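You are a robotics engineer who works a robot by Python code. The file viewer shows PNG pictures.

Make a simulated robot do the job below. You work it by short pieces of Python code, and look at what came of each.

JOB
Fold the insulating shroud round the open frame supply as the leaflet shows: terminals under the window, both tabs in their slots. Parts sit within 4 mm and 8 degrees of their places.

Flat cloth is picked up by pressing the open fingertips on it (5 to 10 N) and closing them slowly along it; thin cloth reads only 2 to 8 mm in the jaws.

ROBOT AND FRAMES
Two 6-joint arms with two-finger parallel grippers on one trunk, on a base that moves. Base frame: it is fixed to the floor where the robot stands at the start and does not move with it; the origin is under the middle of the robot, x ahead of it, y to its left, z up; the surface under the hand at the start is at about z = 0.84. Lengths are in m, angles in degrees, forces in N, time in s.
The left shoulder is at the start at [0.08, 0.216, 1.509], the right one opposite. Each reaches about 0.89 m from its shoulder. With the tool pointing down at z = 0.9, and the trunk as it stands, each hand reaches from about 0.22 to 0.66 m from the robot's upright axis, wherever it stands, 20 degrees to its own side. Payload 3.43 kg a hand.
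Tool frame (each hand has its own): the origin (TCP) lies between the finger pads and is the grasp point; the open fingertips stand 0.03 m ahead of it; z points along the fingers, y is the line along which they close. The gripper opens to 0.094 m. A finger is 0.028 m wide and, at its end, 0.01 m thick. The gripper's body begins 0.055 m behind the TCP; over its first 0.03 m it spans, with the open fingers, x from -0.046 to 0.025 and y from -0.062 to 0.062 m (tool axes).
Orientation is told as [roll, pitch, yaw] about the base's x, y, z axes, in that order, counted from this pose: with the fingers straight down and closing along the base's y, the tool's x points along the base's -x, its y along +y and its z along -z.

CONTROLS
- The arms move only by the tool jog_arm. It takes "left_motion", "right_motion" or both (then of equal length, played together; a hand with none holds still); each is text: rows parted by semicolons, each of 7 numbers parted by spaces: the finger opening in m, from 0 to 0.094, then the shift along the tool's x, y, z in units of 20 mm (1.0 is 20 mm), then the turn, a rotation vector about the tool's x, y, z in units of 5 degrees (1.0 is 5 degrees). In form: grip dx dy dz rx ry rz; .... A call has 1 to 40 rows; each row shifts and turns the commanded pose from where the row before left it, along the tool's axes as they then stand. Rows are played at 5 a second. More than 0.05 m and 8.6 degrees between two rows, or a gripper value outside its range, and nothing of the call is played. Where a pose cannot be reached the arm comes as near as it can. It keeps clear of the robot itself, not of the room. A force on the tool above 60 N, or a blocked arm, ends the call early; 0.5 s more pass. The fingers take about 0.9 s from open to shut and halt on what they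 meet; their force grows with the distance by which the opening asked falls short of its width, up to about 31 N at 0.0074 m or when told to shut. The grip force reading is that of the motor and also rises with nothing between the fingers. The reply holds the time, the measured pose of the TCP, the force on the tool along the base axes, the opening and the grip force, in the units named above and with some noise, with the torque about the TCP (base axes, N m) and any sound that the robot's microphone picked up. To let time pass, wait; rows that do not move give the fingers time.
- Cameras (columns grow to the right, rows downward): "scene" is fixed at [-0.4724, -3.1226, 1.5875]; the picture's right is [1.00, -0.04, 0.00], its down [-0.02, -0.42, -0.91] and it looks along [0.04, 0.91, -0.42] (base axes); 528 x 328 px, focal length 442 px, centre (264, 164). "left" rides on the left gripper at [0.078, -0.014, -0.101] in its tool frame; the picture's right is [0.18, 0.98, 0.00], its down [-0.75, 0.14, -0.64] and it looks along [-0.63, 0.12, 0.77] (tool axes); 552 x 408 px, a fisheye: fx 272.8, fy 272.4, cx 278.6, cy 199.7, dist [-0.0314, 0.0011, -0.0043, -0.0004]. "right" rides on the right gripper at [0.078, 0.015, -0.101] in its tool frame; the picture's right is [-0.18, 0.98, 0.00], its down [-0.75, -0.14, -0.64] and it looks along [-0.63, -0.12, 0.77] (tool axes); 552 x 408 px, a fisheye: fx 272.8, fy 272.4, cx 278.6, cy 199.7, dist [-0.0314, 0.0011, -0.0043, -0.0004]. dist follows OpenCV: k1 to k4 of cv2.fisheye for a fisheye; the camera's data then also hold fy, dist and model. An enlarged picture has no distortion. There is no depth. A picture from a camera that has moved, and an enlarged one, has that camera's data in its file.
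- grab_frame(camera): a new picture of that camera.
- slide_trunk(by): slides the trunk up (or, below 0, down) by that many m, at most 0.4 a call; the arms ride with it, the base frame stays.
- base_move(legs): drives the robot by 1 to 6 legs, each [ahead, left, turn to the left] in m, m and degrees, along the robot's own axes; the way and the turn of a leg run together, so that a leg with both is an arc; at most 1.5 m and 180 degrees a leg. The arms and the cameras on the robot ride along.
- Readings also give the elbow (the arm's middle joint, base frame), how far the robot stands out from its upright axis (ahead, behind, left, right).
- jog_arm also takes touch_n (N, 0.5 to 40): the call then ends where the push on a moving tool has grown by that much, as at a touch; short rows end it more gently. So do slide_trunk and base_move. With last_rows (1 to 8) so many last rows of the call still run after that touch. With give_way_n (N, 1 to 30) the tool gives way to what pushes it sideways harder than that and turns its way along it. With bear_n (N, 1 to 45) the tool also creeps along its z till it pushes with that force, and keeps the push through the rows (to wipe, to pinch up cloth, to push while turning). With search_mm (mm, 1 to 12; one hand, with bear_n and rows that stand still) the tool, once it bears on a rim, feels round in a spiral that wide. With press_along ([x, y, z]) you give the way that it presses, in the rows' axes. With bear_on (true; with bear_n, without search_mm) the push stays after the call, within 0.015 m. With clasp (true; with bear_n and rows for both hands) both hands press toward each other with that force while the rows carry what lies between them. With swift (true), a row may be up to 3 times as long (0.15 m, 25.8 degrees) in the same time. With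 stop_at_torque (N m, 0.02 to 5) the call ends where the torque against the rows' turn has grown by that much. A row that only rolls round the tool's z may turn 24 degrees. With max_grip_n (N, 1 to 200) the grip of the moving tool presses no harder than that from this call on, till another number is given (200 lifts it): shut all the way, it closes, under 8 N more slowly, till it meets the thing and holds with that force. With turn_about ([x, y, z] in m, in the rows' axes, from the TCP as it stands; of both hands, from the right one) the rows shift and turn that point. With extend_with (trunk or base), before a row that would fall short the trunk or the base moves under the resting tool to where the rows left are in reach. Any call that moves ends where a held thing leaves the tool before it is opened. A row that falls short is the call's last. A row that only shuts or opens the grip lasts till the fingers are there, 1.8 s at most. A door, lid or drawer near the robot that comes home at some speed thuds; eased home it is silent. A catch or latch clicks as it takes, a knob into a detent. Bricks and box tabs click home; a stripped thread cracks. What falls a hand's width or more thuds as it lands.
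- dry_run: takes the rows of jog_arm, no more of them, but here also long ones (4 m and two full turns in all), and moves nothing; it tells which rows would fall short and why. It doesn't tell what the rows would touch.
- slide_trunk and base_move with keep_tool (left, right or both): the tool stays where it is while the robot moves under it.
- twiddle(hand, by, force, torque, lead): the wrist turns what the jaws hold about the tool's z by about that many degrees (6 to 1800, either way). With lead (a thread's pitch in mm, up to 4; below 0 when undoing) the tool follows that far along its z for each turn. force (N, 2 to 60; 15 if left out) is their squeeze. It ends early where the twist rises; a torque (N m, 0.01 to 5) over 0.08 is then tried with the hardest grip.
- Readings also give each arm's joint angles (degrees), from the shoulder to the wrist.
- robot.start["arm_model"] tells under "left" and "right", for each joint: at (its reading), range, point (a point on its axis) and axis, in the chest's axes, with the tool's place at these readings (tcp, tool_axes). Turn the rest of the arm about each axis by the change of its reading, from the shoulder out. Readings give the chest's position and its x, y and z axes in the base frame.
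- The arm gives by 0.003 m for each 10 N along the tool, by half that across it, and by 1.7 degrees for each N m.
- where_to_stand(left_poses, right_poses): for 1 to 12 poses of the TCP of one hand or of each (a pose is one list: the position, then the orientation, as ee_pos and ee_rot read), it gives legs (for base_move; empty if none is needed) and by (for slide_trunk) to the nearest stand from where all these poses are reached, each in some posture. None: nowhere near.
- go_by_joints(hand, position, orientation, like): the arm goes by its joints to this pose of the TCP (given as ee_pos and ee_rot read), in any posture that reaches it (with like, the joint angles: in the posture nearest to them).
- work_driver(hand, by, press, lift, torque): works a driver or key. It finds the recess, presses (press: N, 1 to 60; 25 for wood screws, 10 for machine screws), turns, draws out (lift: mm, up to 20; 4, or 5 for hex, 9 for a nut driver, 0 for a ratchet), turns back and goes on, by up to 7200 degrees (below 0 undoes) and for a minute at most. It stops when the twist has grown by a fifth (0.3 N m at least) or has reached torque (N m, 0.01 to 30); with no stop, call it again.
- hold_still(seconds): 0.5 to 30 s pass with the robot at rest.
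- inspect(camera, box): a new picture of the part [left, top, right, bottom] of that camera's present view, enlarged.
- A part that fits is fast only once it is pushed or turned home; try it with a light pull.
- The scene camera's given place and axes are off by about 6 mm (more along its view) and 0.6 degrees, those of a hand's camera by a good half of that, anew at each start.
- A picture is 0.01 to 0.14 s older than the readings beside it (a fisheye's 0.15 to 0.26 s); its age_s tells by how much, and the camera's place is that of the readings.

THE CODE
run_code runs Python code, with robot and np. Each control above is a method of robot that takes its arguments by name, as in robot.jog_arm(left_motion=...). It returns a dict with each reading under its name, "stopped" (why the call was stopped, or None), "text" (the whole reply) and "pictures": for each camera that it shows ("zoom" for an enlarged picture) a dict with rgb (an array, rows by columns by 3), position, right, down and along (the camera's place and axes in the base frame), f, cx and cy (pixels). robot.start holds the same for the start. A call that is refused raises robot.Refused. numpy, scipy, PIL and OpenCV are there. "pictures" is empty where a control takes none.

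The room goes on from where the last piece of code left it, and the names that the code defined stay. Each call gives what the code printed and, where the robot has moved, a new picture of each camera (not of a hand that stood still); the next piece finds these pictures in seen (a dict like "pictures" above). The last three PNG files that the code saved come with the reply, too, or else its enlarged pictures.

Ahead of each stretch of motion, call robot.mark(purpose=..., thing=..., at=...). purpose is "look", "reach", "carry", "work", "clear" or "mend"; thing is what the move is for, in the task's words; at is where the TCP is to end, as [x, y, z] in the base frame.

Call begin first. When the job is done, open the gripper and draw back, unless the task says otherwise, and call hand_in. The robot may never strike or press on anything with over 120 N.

Request:
begin()

```text
The code runs in /workdir/runs/start0.
t: 0.0
left_ee_pos: [0.4687, 0.2899, 1.0508]
left_ee_rot: [0.1, 0.1, 0.0]
left_wrist_force: [0.5, -0.4, 0.5]
left_moment: [0.0, -0.02, 0.0]
left_gripper_width: 0.0937
left_grip_force: 0.0
left_joint angles: [11.0, 8.9, 0.0, 105.9, 0.0, -114.8, -11.0]
left_elbow: [0.172, 0.2301, 1.157]
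right_ee_pos: [0.5907, -0.1941, 1.1022]
right_ee_rot: [-0.1, -0.1, 0.0]
right_wrist_force: [0.6, 0.3, -0.1]
right_moment: [0.01, 0.03, -0.06]
right_gripper_width: 0.094
right_grip_force: 0.0
right_joint angles: [-2.4, 28.6, 0.0, 86.0, 0.0, -114.6, 2.4]
right_elbow: [0.2847, -0.2089, 1.2098]
trunk travel left (down, up): [-0.84, 0.0]
robot x, y, heading: [0.0051, 0.003, -0.3]
stands out: [0.636, 0.332, 0.353, 0.304]
chest position: [0.0002, 0.0005, 1.5083]
chest axes: [[1.0, 0.0, -0.0002], [0.0, 1.0, 0.0], [0.0002, 0.0, 1.0]]
at 0 s; pictures: scene, right, left
```

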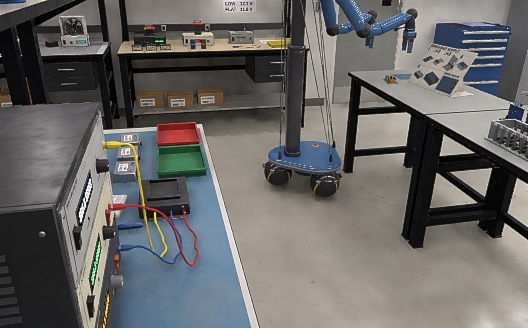

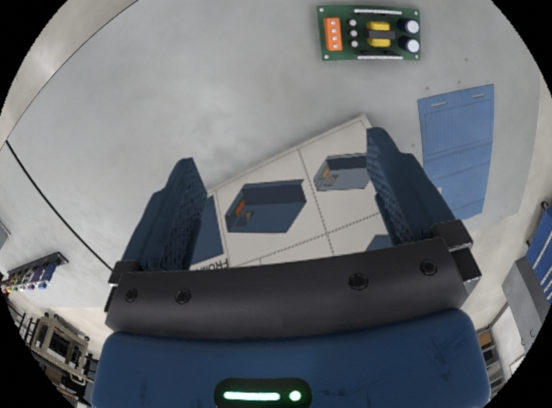

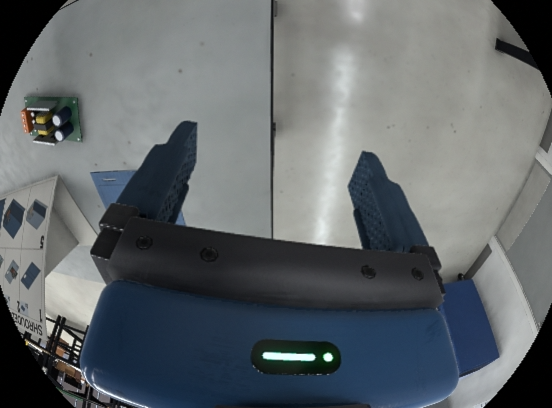

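```python
import cv2
from PIL import Image
def save(p,name,scale=1):
    im=p['rgb'] if isinstance(p,dict) else p
    if scale!=1: im=cv2.resize(im,None,fx=scale,fy=scale,interpolation=cv2.INTER_CUBIC)
    Image.fromarray(im).save(name)
print(robot.start.keys())
r=robot.inspect(camera='scene',box=[400,35,490,105]); print(r['text']); z=r['pictures']['zoom']; print({k:(v if k!='rgb' else v.shape) for k,v in z.items()})
save(z,'a.png')
r=robot.inspect(camera='right',box=[190,100,400,280]); z=r['pictures']['zoom'];save(z,'b.png');print({k:(v if k!='rgb' else v.shape) for k,v in z.items()})
r=robot.inspect(camera='left',box=[0,160,120,345]); z=r['pictures']['zoom'];save(z,'c.png')
print(robot.start['arm_model'])
for c,p in robot.start['pictures'].items(): print(c,{k:(v if k!='rgb' else v.shape) for k,v in p.items()})
```

```text
dict_keys(['stopped', 'text', 't', 'left_ee_pos', 'left_ee_rot', 'left_wrist_force', 'left_moment', 'left_gripper_width', 'left_grip_force', 'left_joint angles', 'left_elbow', 'right_ee_pos', 'right_ee_rot', 'right_wrist_force', 'right_moment', 'right_gripper_width', 'right_grip_force', 'right_joint angles', 'right_elbow', 'trunk travel left (down, up)', 'robot x, y, heading', 'stands out', 'chest position', 'chest axes', 'pictures', 'arm_model'])
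4.69 times; it has an f, cx and cy of its own
{'position': array([-0.4724, -3.1226,  1.5875]), 'right': array([ 0.9991, -0.0426,  0.    ]), 'down': array([-0.0177, -0.4158, -0.9093]), 'along': array([ 0.0387,  0.9085, -0.4162]), 'f': 2070.0, 'cx': -584.1, 'cy': 604.5, 'age_s': 0.041, 'rgb': (328, 528, 3)}
{'position': array([ 0.5131, -0.1798,  1.2013]), 'right': array([ 0.1848,  0.9828, -0.0015]), 'down': array([ 0.7546, -0.1409,  0.6409]), 'along': array([ 0.6296, -0.1195, -0.7677]), 'f': 638.0, 'cx': 227.2, 'cy': 304.0, 'age_s': 0.173, 'rgb': (552, 552, 3)}
{'left': {'at': [10.95, 8.9, 0.0, 105.92, 0.0, -114.82, -10.95], 'range': [[-107.0, 107.0], [-66.0, 124.0], [0.0, 0.0], [2.0, 147.0], [-164.0, 164.0], [-115.0, 115.0], [-172.0, 172.0]], 'point': [[0.0796, 0.2156, 0.1021], [0.0796, 0.2156, 0.0002], [0.0962, 0.2188, -0.1072], [0.1707, 0.2332, -0.3521], [0.2765, 0.2537, -0.343], [0.4689, 0.2909, -0.2523], [0.4689, 0.2909, -0.3223]], 'axis': [[-0.0002, 0.0, 1.0], [0.19, -0.9818, 0.0], [0.0, 0.0, 0.0], [0.19, -0.9818, 0.0], [-0.891, -0.1725, -0.42], [0.1901, -0.9818, 0.0], [-0.0003, -0.0001, 1.0]], 'slides': [False, False, False, False, False, False, False], 'tcp': [0.4689, 0.291, -0.4573], 'tool_axes': [[-1.0, 0.0, -0.0003], [0.0, 1.0, 0.0001], [0.0003, 0.0001, -1.0]]}, 'right': {'at': [-2.42, 28.59, 0.0, 85.97, 0.0, -114.56, 2.42], 'range': [[-107.0, 107.0], [-66.0, 124.0], [0.0, 0.0], [2.0, 147.0], [-164.0, 164.0], [-115.0, 115.0], [-172.0, 172.0]], 'point': [[0.0796, -0.2157, 0.1021], [0.0796, -0.2157, 0.0002], [0.1316, -0.2135, -0.0952], [0.2855, -0.207, -0.3003], [0.3932, -0.2024, -0.2917], [0.5894, -0.1941, -0.2018], [0.5894, -0.1941, -0.2718]], 'axis': [[0.0002, 0.0, -1.0], [0.0422, -0.9991, 0.0], [0.0, 0.0, 0.0], [0.0422, -0.9991, 0.0], [0.9086, 0.0384, 0.4159],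 [0.0422, -0.9991, 0.0], [0.0004, 0.0, -1.0]], 'slides': [False, False, False, False, False, False, False], 'tcp': [0.5894, -0.1941, -0.4068], 'tool_axes': [[-1.0, 0.0, -0.0004], [0.0, 1.0, 0.0], [0.0004, 0.0, -1.0]]}}
scene {'position': array([-0.4724, -3.1226,  1.5875]), 'right': array([ 0.9991, -0.0426,  0.    ]), 'down': array([-0.0177, -0.4158, -0.9093]), 'along': array([ 0.0387,  0.9085, -0.4162]), 'f': 441.8, 'cx': 264.0, 'cy': 164.0, 'age_s': 0.041, 'rgb': (328, 528, 3)}
right {'position': array([ 0.5131, -0.1798,  1.2013]), 'right': array([ 0.1848,  0.9828, -0.0015]), 'down': array([ 0.7546, -0.1409,  0.6409]), 'along': array([ 0.6296, -0.1195, -0.7677]), 'f': 272.8, 'cx': 278.6, 'cy': 199.7, 'fy': 272.4, 'dist': array([-0.0314,  0.0011, -0.0043, -0.0004]), 'model': 'fisheye', 'age_s': 0.173, 'rgb': (408, 552, 3)}
left {'position': array([0.3916, 0.277 , 1.152 ]), 'right': array([-1.845e-01,  9.828e-01,  5.000e-04]), 'down': array([0.7532, 0.1411, 0.6424]), 'along': array([ 0.6313,  0.1189, -0.7663]), 'f': 272.8, 'cx': 278.6, 'cy': 199.7, 'fy': 272.4, 'dist': array([-0.0314,  0.0011, -0.0043, -0.0004]), 'model': 'fisheye', 'age_s': 0.254, 'rgb': (408, 552, 3)}
at 0 s; pictures: a.png, b.png, c.png
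```

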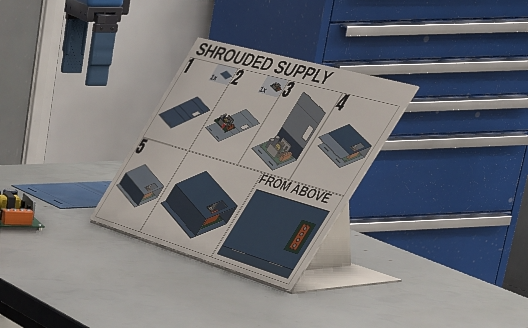

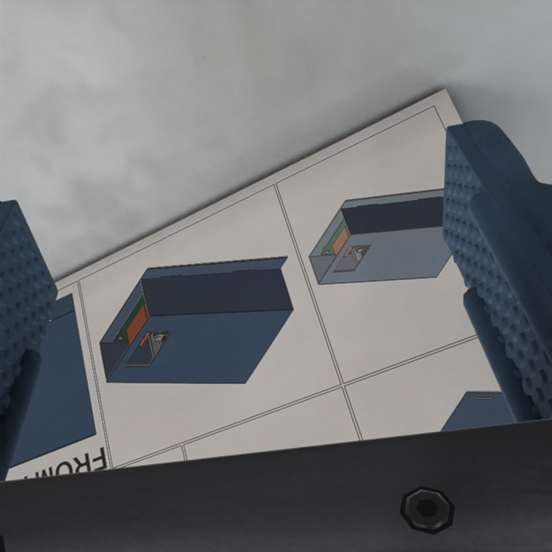

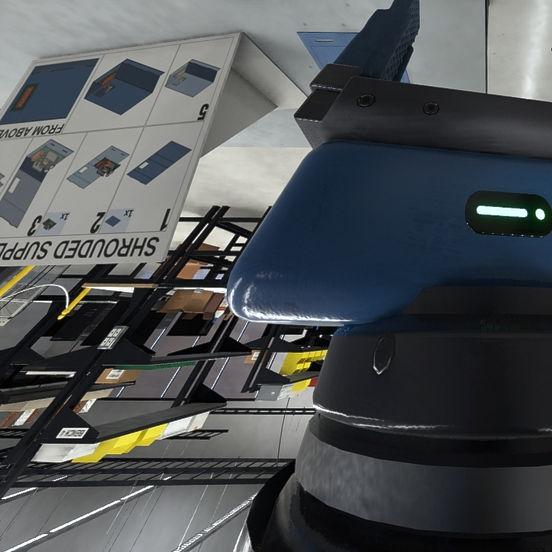

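```python
def zoom(cam,box,name=None,rot=False,scale=1):
    r=robot.inspect(camera=cam,box=[int(b) for b in box]); z=r['pictures']['zoom']
    im=z['rgb']
    if rot: im=im[::-1,::-1].copy()
    if name: save(im,name,scale)
    return z
z1=zoom('scene',[420,45,465,72],'a.png',scale=2)
z2=zoom('scene',[410,65,462,98],'b.png',scale=2)
z3=zoom('left',[0,240,55,310],'c.png',rot=True,scale=2)
```

```text
at 0 s; pictures: a.png, b.png, c.png
```

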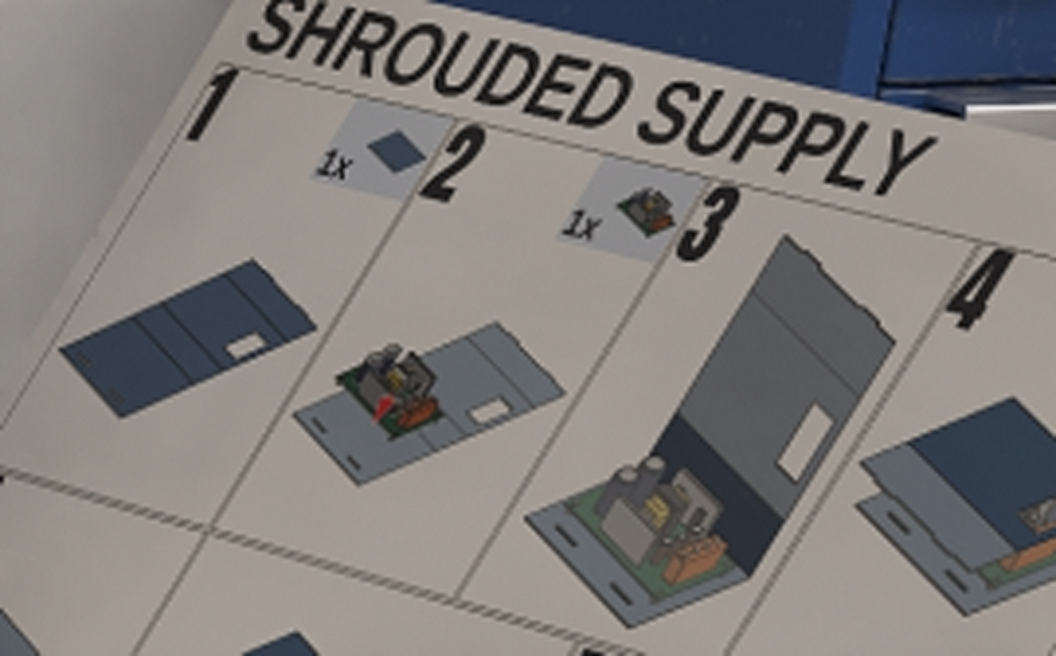

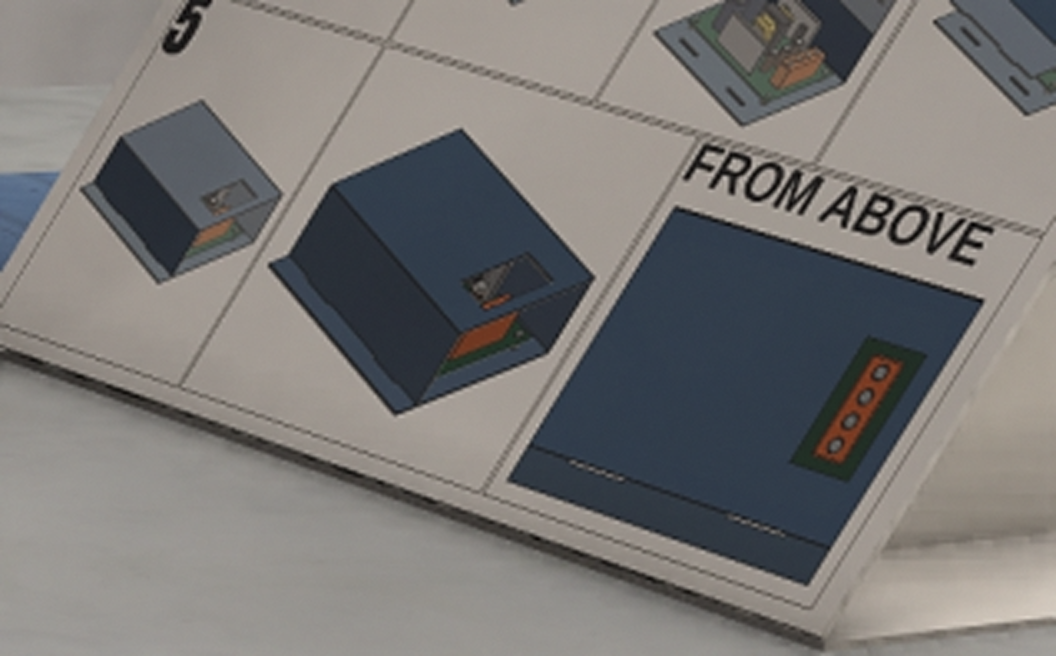

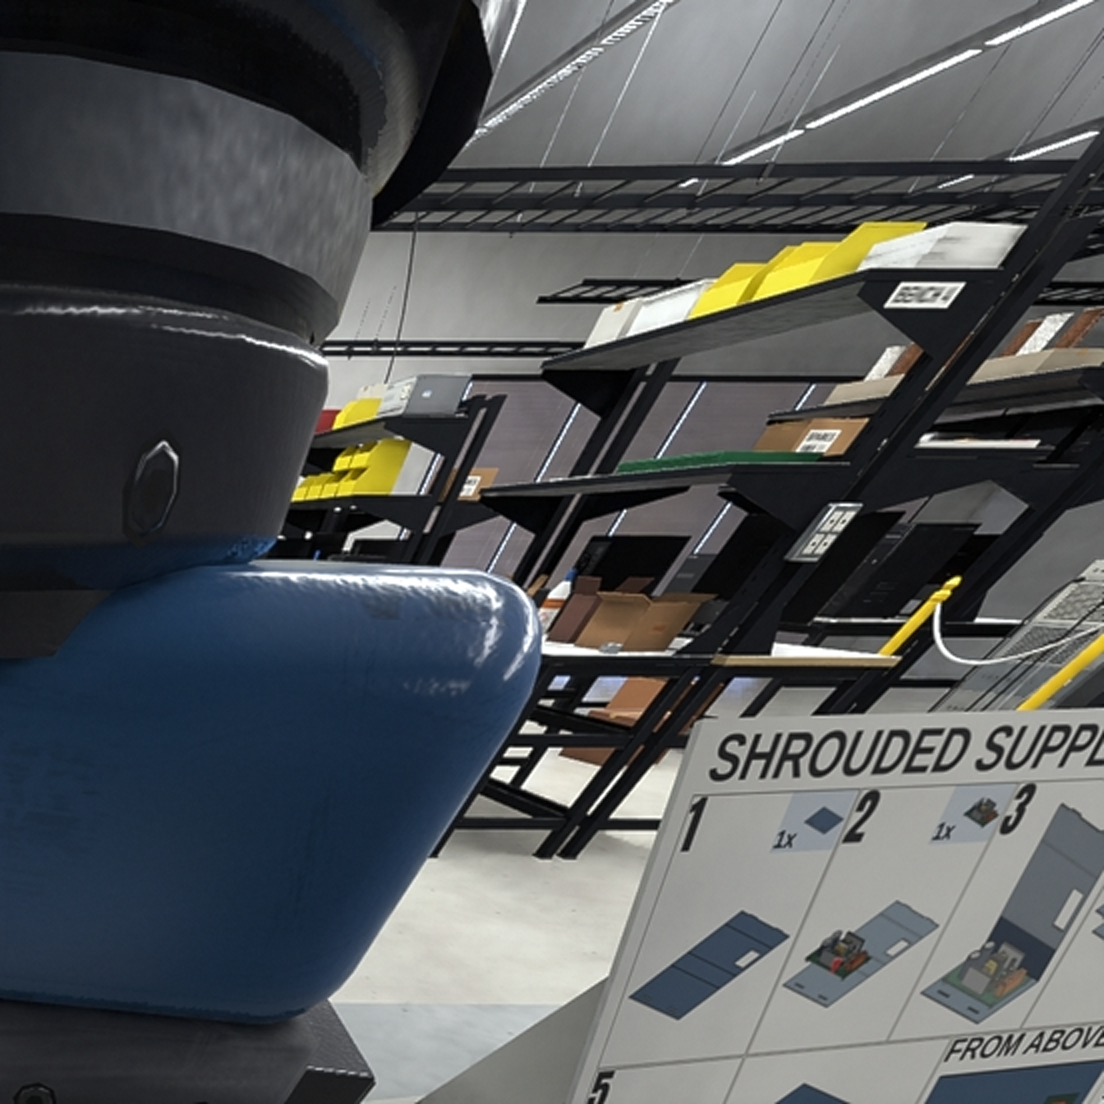

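```python
zs=zoom('right',[400,75,510,230],'a.png',scale=2)
zp=zoom('right',[310,0,430,80],'b.png',scale=2)
zc=zoom('scene',[375,60,440,100],'c.png',scale=2)
for z in (zs,zp,zc): print({k:(v if k!='rgb' else v.shape) for k,v in z.items()})
```

```text
{'position': array([ 0.5131, -0.1798,  1.2013]), 'right': array([ 0.1848,  0.9828, -0.0015]), 'down': array([ 0.7546, -0.1409,  0.6409]), 'along': array([ 0.6296, -0.1195, -0.7677]), 'f': 617.1, 'cx': -294.7, 'cy': 455.0, 'age_s': 0.173, 'rgb': (552, 552, 3)}
{'position': array([ 0.5131, -0.1798,  1.2013]), 'right': array([ 0.1848,  0.9828, -0.0015]), 'down': array([ 0.7546, -0.1409,  0.6409]), 'along': array([ 0.6296, -0.1195, -0.7677]), 'f': 770.1, 'cx': -96.1, 'cy': 887.0, 'age_s': 0.173, 'rgb': (552, 552, 3)}
{'position': array([-0.4724, -3.1226,  1.5875]), 'right': array([ 0.9991, -0.0426,  0.    ]), 'down': array([-0.0177, -0.4158, -0.9093]), 'along': array([ 0.0387,  0.9085, -0.4162]), 'f': 3588.5, 'cx': -901.7, 'cy': 846.3, 'age_s': 0.041, 'rgb': (328, 528, 3)}
at 0 s; pictures: a.png, b.png, c.png
```

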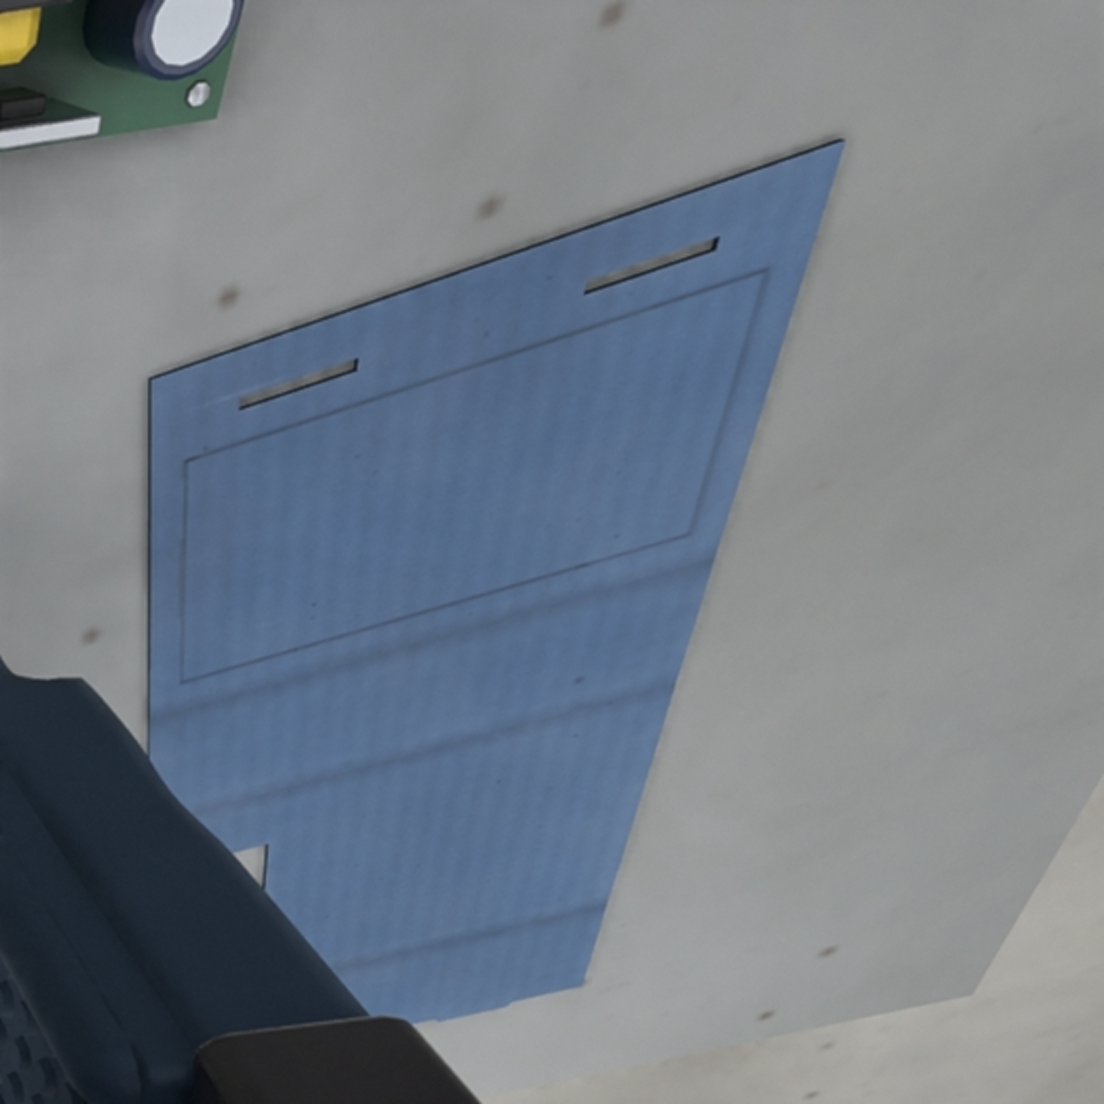

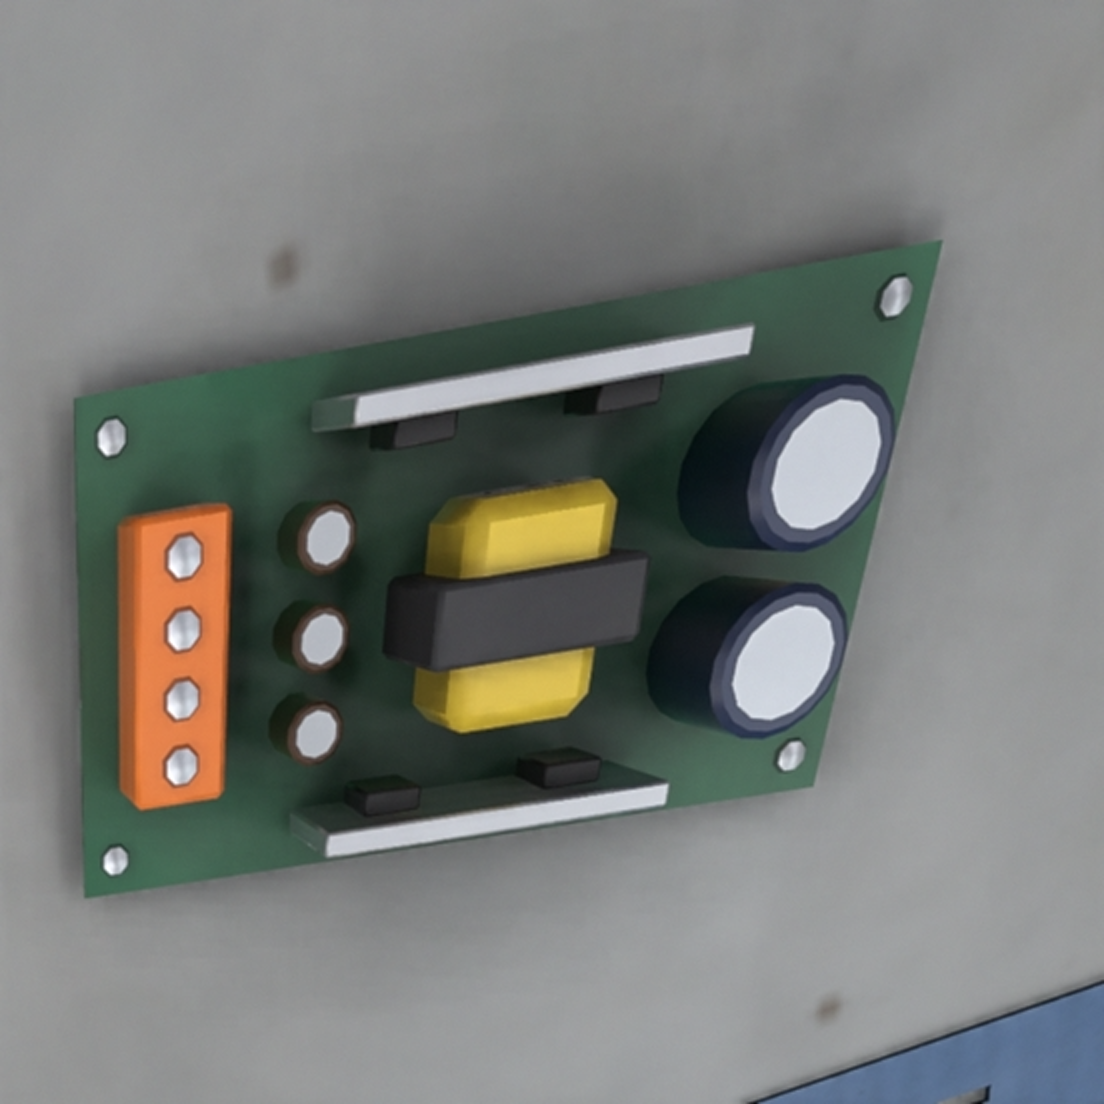

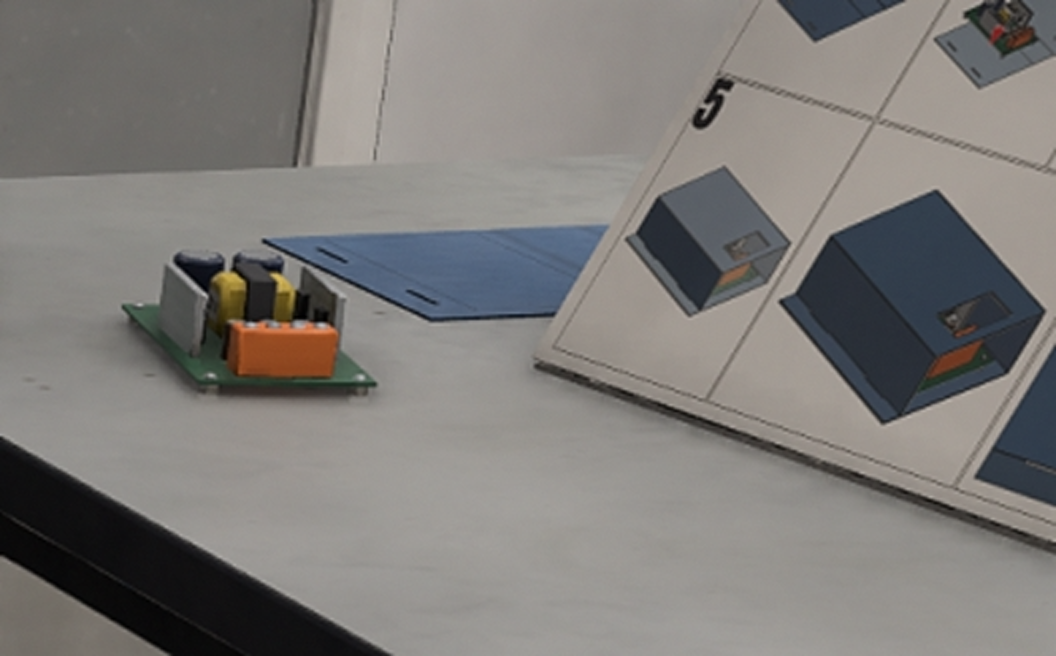

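```python
def ray(p,u,v):
    if 'dist' in p and p.get('model')=='fisheye':
        K=np.array([[p['f'],0,p['cx']],[0,p['fy'],p['cy']],[0,0,1]])
        x=(u-p['cx'])/p['f']; y=(v-p['cy'])/p['fy']; td=np.hypot(x,y); th=td; k=p['dist']
        for _ in range(30):
            th=td/(1+k[0]*th**2+k[1]*th**4+k[2]*th**6+k[3]*th**8)
        d=np.array([np.sin(th)*x/max(td,1e-9),np.sin(th)*y/max(td,1e-9),np.cos(th)])
    else:
        d=np.array([(u-p['cx'])/p['f'],(v-p['cy'])/p['f'],1.0])
    w=d[0]*np.array(p['right'])+d[1]*np.array(p['down'])+d[2]*np.array(p['along'])
    return np.array(p['position'],float),w/np.linalg.norm(w)
def onz(p,u,v,z):
    o,d=ray(p,u,v); return o+d*(z-o[2])/d[2]
def proj(p,X):
    q=np.array(X,float)-np.array(p['position']); c=np.array([q@p['right'],q@p['down'],q@p['along']])
    if p.get('model')=='fisheye':
        r=np.hypot(c[0],c[1]); th=np.arctan2(r,c[2]); k=p['dist']
        td=th*(1+k[0]*th**2+k[1]*th**4+k[2]*th**6+k[3]*th**8)
        return np.array([p['cx']+p['f']*td*c[0]/r,p['cy']+p['fy']*td*c[1]/r])
    return np.array([p['cx']+p['f']*c[0]/c[2],p['cy']+p['f']*c[1]/c[2]])
def tri(obs):
    A=np.zeros((3,3));b=np.zeros(3)
    rs=[ray(p,u,v) for p,u,v in obs]
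    for o,d in rs:
        M=np.eye(3)-np.outer(d,d);A+=M;b+=M@o
    X=np.linalg.solve(A,b)
    return X,[round(float(np.linalg.norm(np.cross(X-o,d))),4) for o,d in rs]
np.set_printoptions(precision=4,suppress=True)
pts={'c0':(150,379),'c1':(844,139),'far1':(583,986),'s0a':(240,403),'s0b':(357,364),'s1a':(586,287),'s1b':(718,243),'o0':(187,461),'o1':(768,268),'o2':(691,535),'o3':(182,682),'k1a':(150,722),'k1b':(712,564),'k2b':(673,688),'k3b':(606,908),'win':(268,846),'tab_a':(511,1004),'tab_b':(440,1021),'tablecorner':(973,993)}
for k,(u,v) in pts.items(): print(k,onz(zs,u/2,v/2,0.84))
pp={'p0':(75,398),'p1':(942,240),'p2':(813,786),'p3':(85,897)}
for k,(u,v) in pp.items(): print(k,onz(zp,u/2,v/2,0.846))
zl=zoom('left',[10,80,100,160],'a.png',scale=2)
zl2=zoom('left',[70,150,200,240],'b.png',scale=2)
zl3=zoom('scene',[340,55,528,170],'c.png',scale=2)
```

```text
c0 [0.6569 0.0035 0.84  ]
c1 [0.6283 0.163  0.84  ]
far1 [0.9348 0.219  0.84  ]
s0a [0.6685 0.0299 0.84  ]
s0b [0.6633 0.0593 0.84  ]
s1a [0.6535 0.1137 0.84  ]
s1b [0.6483 0.1433 0.84  ]
o0 [0.6831 0.0186 0.84  ]
o1 [0.6574 0.1592 0.84  ]
o2 [0.735  0.1736 0.84  ]
o3 [0.7598 0.0323 0.84  ]
k1a [0.7739 0.0249 0.84  ]
k1b [0.7465 0.1843 0.84  ]
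k2b [0.792  0.1924 0.84  ]
k3b [0.8918 0.2108 0.84  ]
win [0.837  0.0772 0.84  ]
tab_a [0.9404 0.1944 0.84  ]
tab_b [0.9457 0.1694 0.84  ]
tablecorner [0.9678 0.3748 0.84  ]
p0 [ 0.5098 -0.1329  0.846 ]
p1 [0.5167 0.0082 0.846 ]
p2 [0.5933 0.0046 0.846 ]
p3 [ 0.5862 -0.1366  0.846 ]
at 0 s; pictures: a.png, b.png, c.png
```

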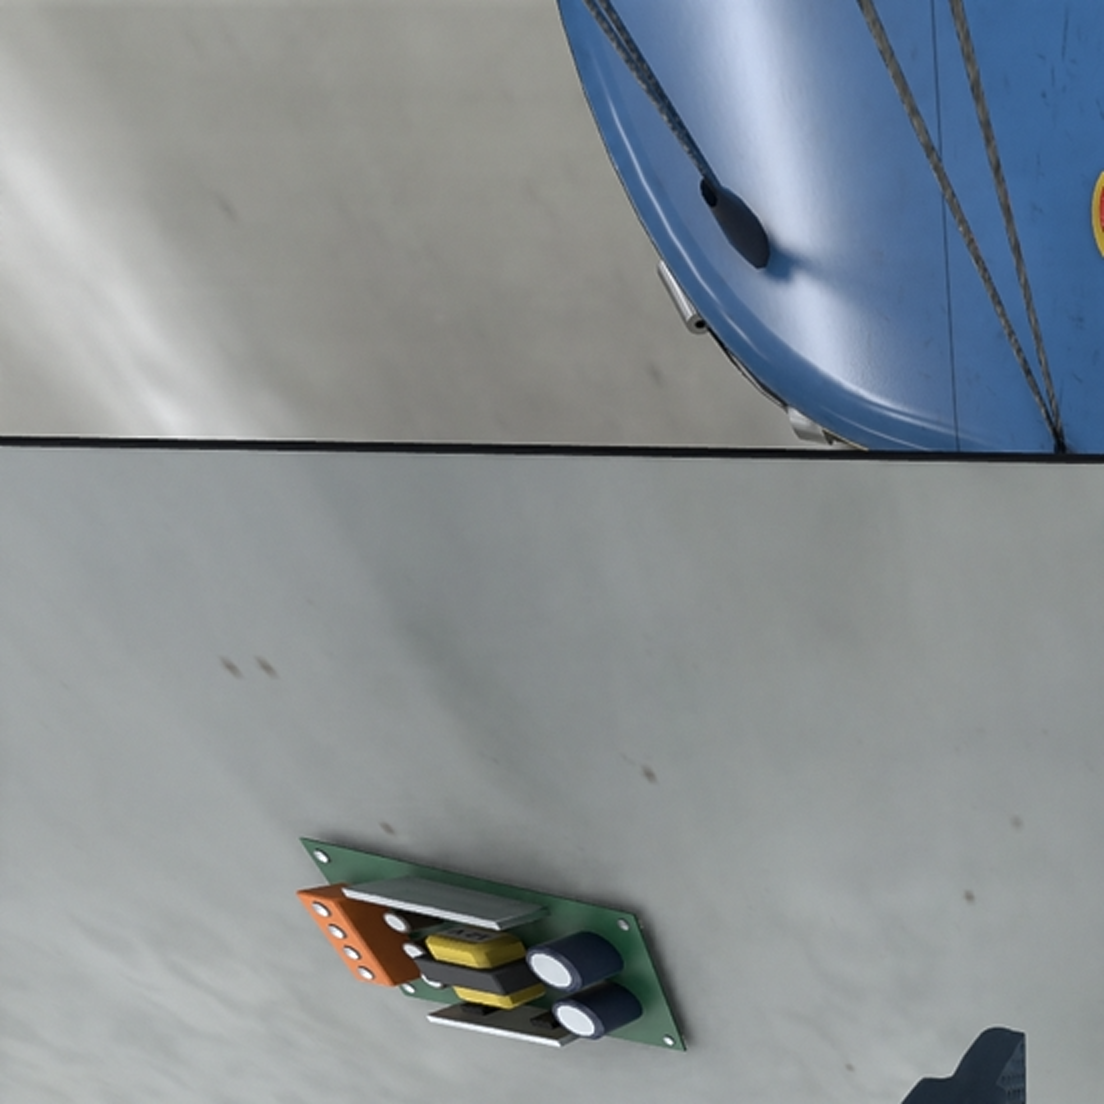

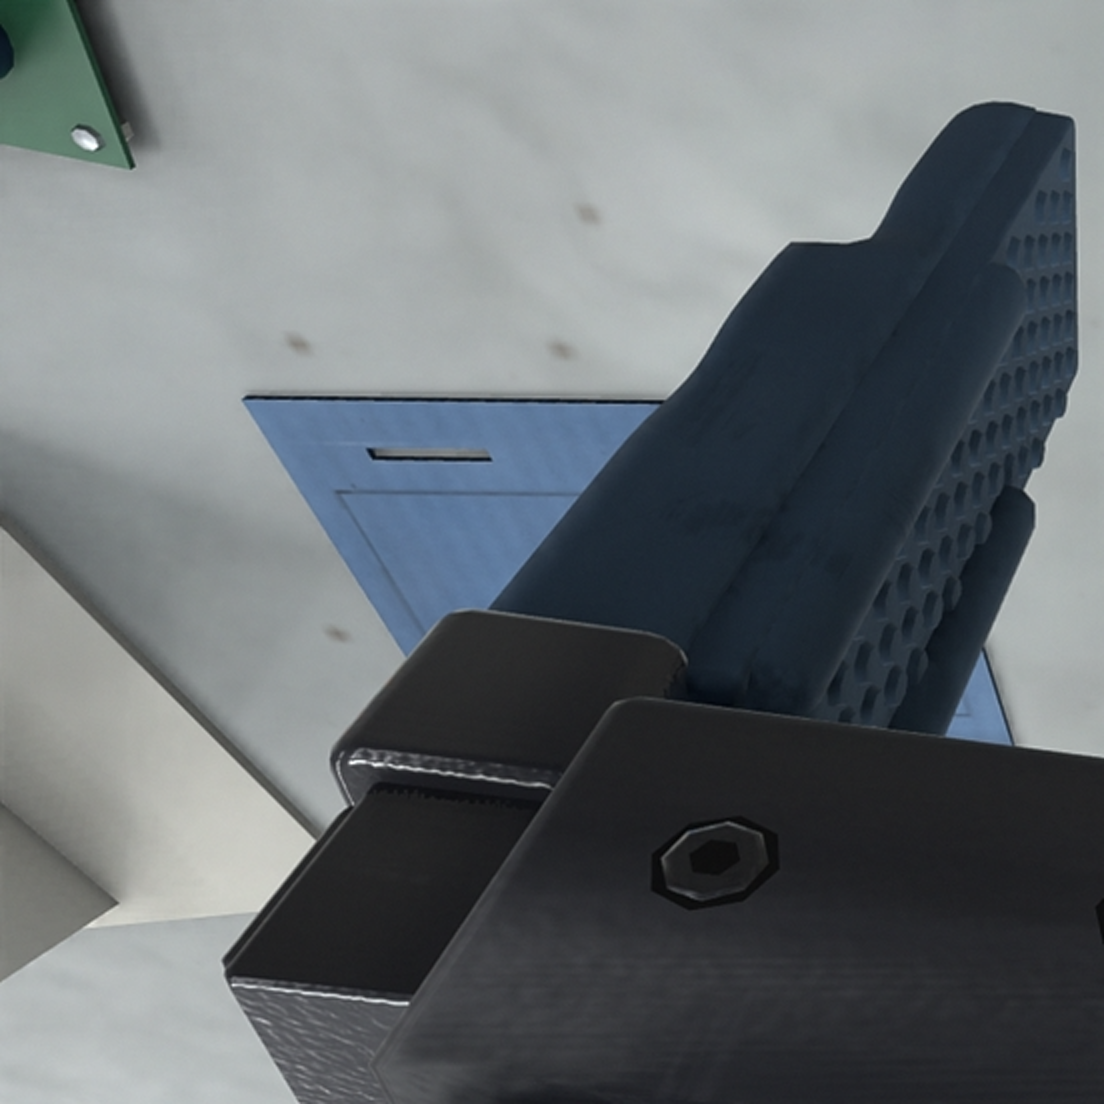

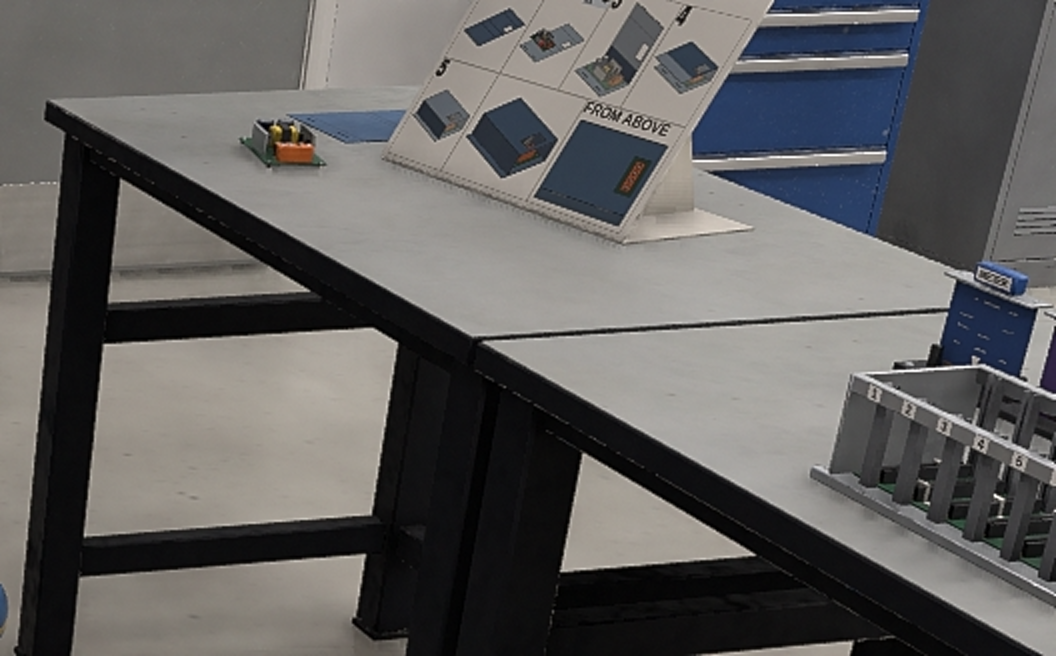

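```python
def T2(a,b): return tri([(a[0],a[1]/2,a[2]/2),(b[0],b[1]/2,b[2]/2)])
print('c0',T2((zs,150,379),(zl2,244,399)))
print('o0',T2((zs,187,461),(zl2,337,491)))
print('spot',T2((zs,229,297),(zl2,298,343)))
print('spot',T2((zs,488,207),(zl2,561,349)))
print('p0',T2((zp,75,398),(zl,300,838)))
print('p1',T2((zp,942,240),(zl,636,914)))
print('p2',T2((zp,813,786),(zl,684,1050)))
print('hs near top',T2((zp,755,324),(zl,502,921)), T2((zp,357,396),(zl,343,888)))
print('hs far top',T2((zp,666,805),(zl,560,1047)), T2((zp,327,857),(zl,430,1021)))
print('cap',T2((zp,826,464),(zl,549,967)),T2((zp,785,662),(zl,576,1018)))
print('term',T2((zp,184,556),(zl,321,908)),T2((zp,181,766),(zl,367,974)))
print('core',T2((zp,648,552),(zl,490,975)))
for u,v in [(0,446),(1100,462)]: print('edge',onz(zl,u/2,v/2,0.84))
pl=robot.start['pictures']['left']
for u,v in [(272,10),(272,200)]: print('ledge',onz(pl,u,v,0.84))
for u,v in [(45,100),(480,340),(383,158),(623,241),(752,229)]: print('sc',onz(zl3,u/2,v/2,0.84))
for u,v in [(0,523),(316,840),(90,927),(255,912)]: print('leaf',onz(zl2,u/2,v/2,0.84))
pr=robot.start['pictures']['right']
print(onz(pr,366,113,0.84))
```

```text
c0 (array([0.6548, 0.0033, 0.8374]), [0.0031, 0.0031])
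o0 (array([0.6799, 0.0174, 0.8386]), [0.0036, 0.0036])
spot (array([0.6364, 0.0206, 0.8366]), [0.0032, 0.0032])
spot (array([0.6261, 0.0813, 0.8372]), [0.003, 0.003])
p0 (array([ 0.5085, -0.1324,  0.8397]), [0.0012, 0.0012])
p1 (array([0.5151, 0.0098, 0.8419]), [0.0017, 0.0017])
p2 (array([0.5911, 0.005 , 0.8428]), [0.0029, 0.0029])
hs near top (array([ 0.5195, -0.0303,  0.868 ]), [0.0016, 0.0016]) (array([ 0.5168, -0.0916,  0.8684]), [0.0014, 0.0014])
hs far top (array([ 0.5834, -0.0349,  0.8704]), [0.0025, 0.0025]) (array([ 0.5808, -0.0951,  0.8688]), [0.0025, 0.0025])
cap (array([ 0.5382, -0.0173,  0.8708]), [0.0026, 0.0026]) (array([ 0.5646, -0.0182,  0.8704]), [0.0029, 0.0029])
term (array([ 0.5322, -0.1183,  0.8607]), [0.0018, 0.0018]) (array([ 0.5631, -0.1199,  0.8609]), [0.0017, 0.0017])
core (array([ 0.5453, -0.0447,  0.8734]), [0.0016, 0.0016])
edge [ 0.3937 -0.139   0.84  ]
edge [0.328  0.2294 0.84  ]
ledge [0.3897 0.2696 0.84  ]
ledge [0.651  0.3158 0.84  ]
sc [0.2938 0.1324 0.84  ]
sc [ 0.4917 -0.8907  0.84  ]
sc [ 0.6372 -0.1934  0.84  ]
sc [ 0.7739 -0.5619  0.84  ]
sc [ 0.9358 -0.5214  0.84  ]
leaf [ 0.7004 -0.0676  0.84  ]
leaf [ 0.8162 -0.0282  0.84  ]
leaf [ 0.8748 -0.1128  0.84  ]
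leaf [ 0.8568 -0.0583  0.84  ]
[ 0.6716 -0.0813  0.84  ]
at 0 s; pictures: none, as the robot has not moved
```

```python
za=zoom('right',[415,90,445,115],'a.png',scale=2)
zb=zoom('right',[452,195,492,230],'b.png',scale=2)
save(pl,'c.png',2)
for z in (za,zb): print({k:(v if k!='rgb' else v.shape) for k,v in z.items() if k in('f','cx','cy')})
TH=np.radians(10.2); U=np.array([np.cos(TH),np.sin(TH),0]); V=np.array([-np.sin(TH),np.cos(TH),0]); Z=np.array([0,0,1.])
def uvz(X): return np.array([X@U,X@V,X[2]])
def xyz(u,v,z): return u*U+v*V+z*Z
for nm,(u,v) in {'benchleg':(497,45),'wall1':(550,160),'wall2':(495,235),'cab':(445,285),'cab2':(470,280)}.items(): print(nm,uvz(onz(pl,u,v,0.0)))
ps=robot.start['pictures']['scene']
for nm,(u,v) in {'tleg':(348,173),'tleg2':(413,246),'wheelF':(326,197),'wheelB':(279,187),'benchleg':(128,128)}.items(): print(nm,onz(ps,u,v,0.0),uvz(onz(ps,u,v,0.0)))
```

```text
{'f': 2059.2, 'cx': -1107.8, 'cy': 1166.7}
{'f': 1950.8, 'cx': -1465.4, 'cy': 154.8}
benchleg [0.3606 1.3178 0.    ]
wall1 [0.9782 2.336  0.    ]
wall2 [1.7853 2.0835 0.    ]
cab [2.4911 1.8656 0.    ]
cab2 [2.4819 2.2184 0.    ]
tleg [0.3613 0.1345 0.    ] [0.3794 0.0684 0.    ]
tleg2 [ 0.5381 -0.9055  0.    ] [ 0.3693 -0.9865  0.    ]
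wheelF [ 0.1099 -0.2649  0.    ] [ 0.0613 -0.2802  0.    ]
wheelB [-0.2268 -0.0903  0.    ] [-0.2393 -0.0487  0.    ]
benchleg [-1.7133  1.3113  0.    ] [-1.454   1.5939  0.    ]
at 0 s; pictures: a.png, b.png, c.png
```

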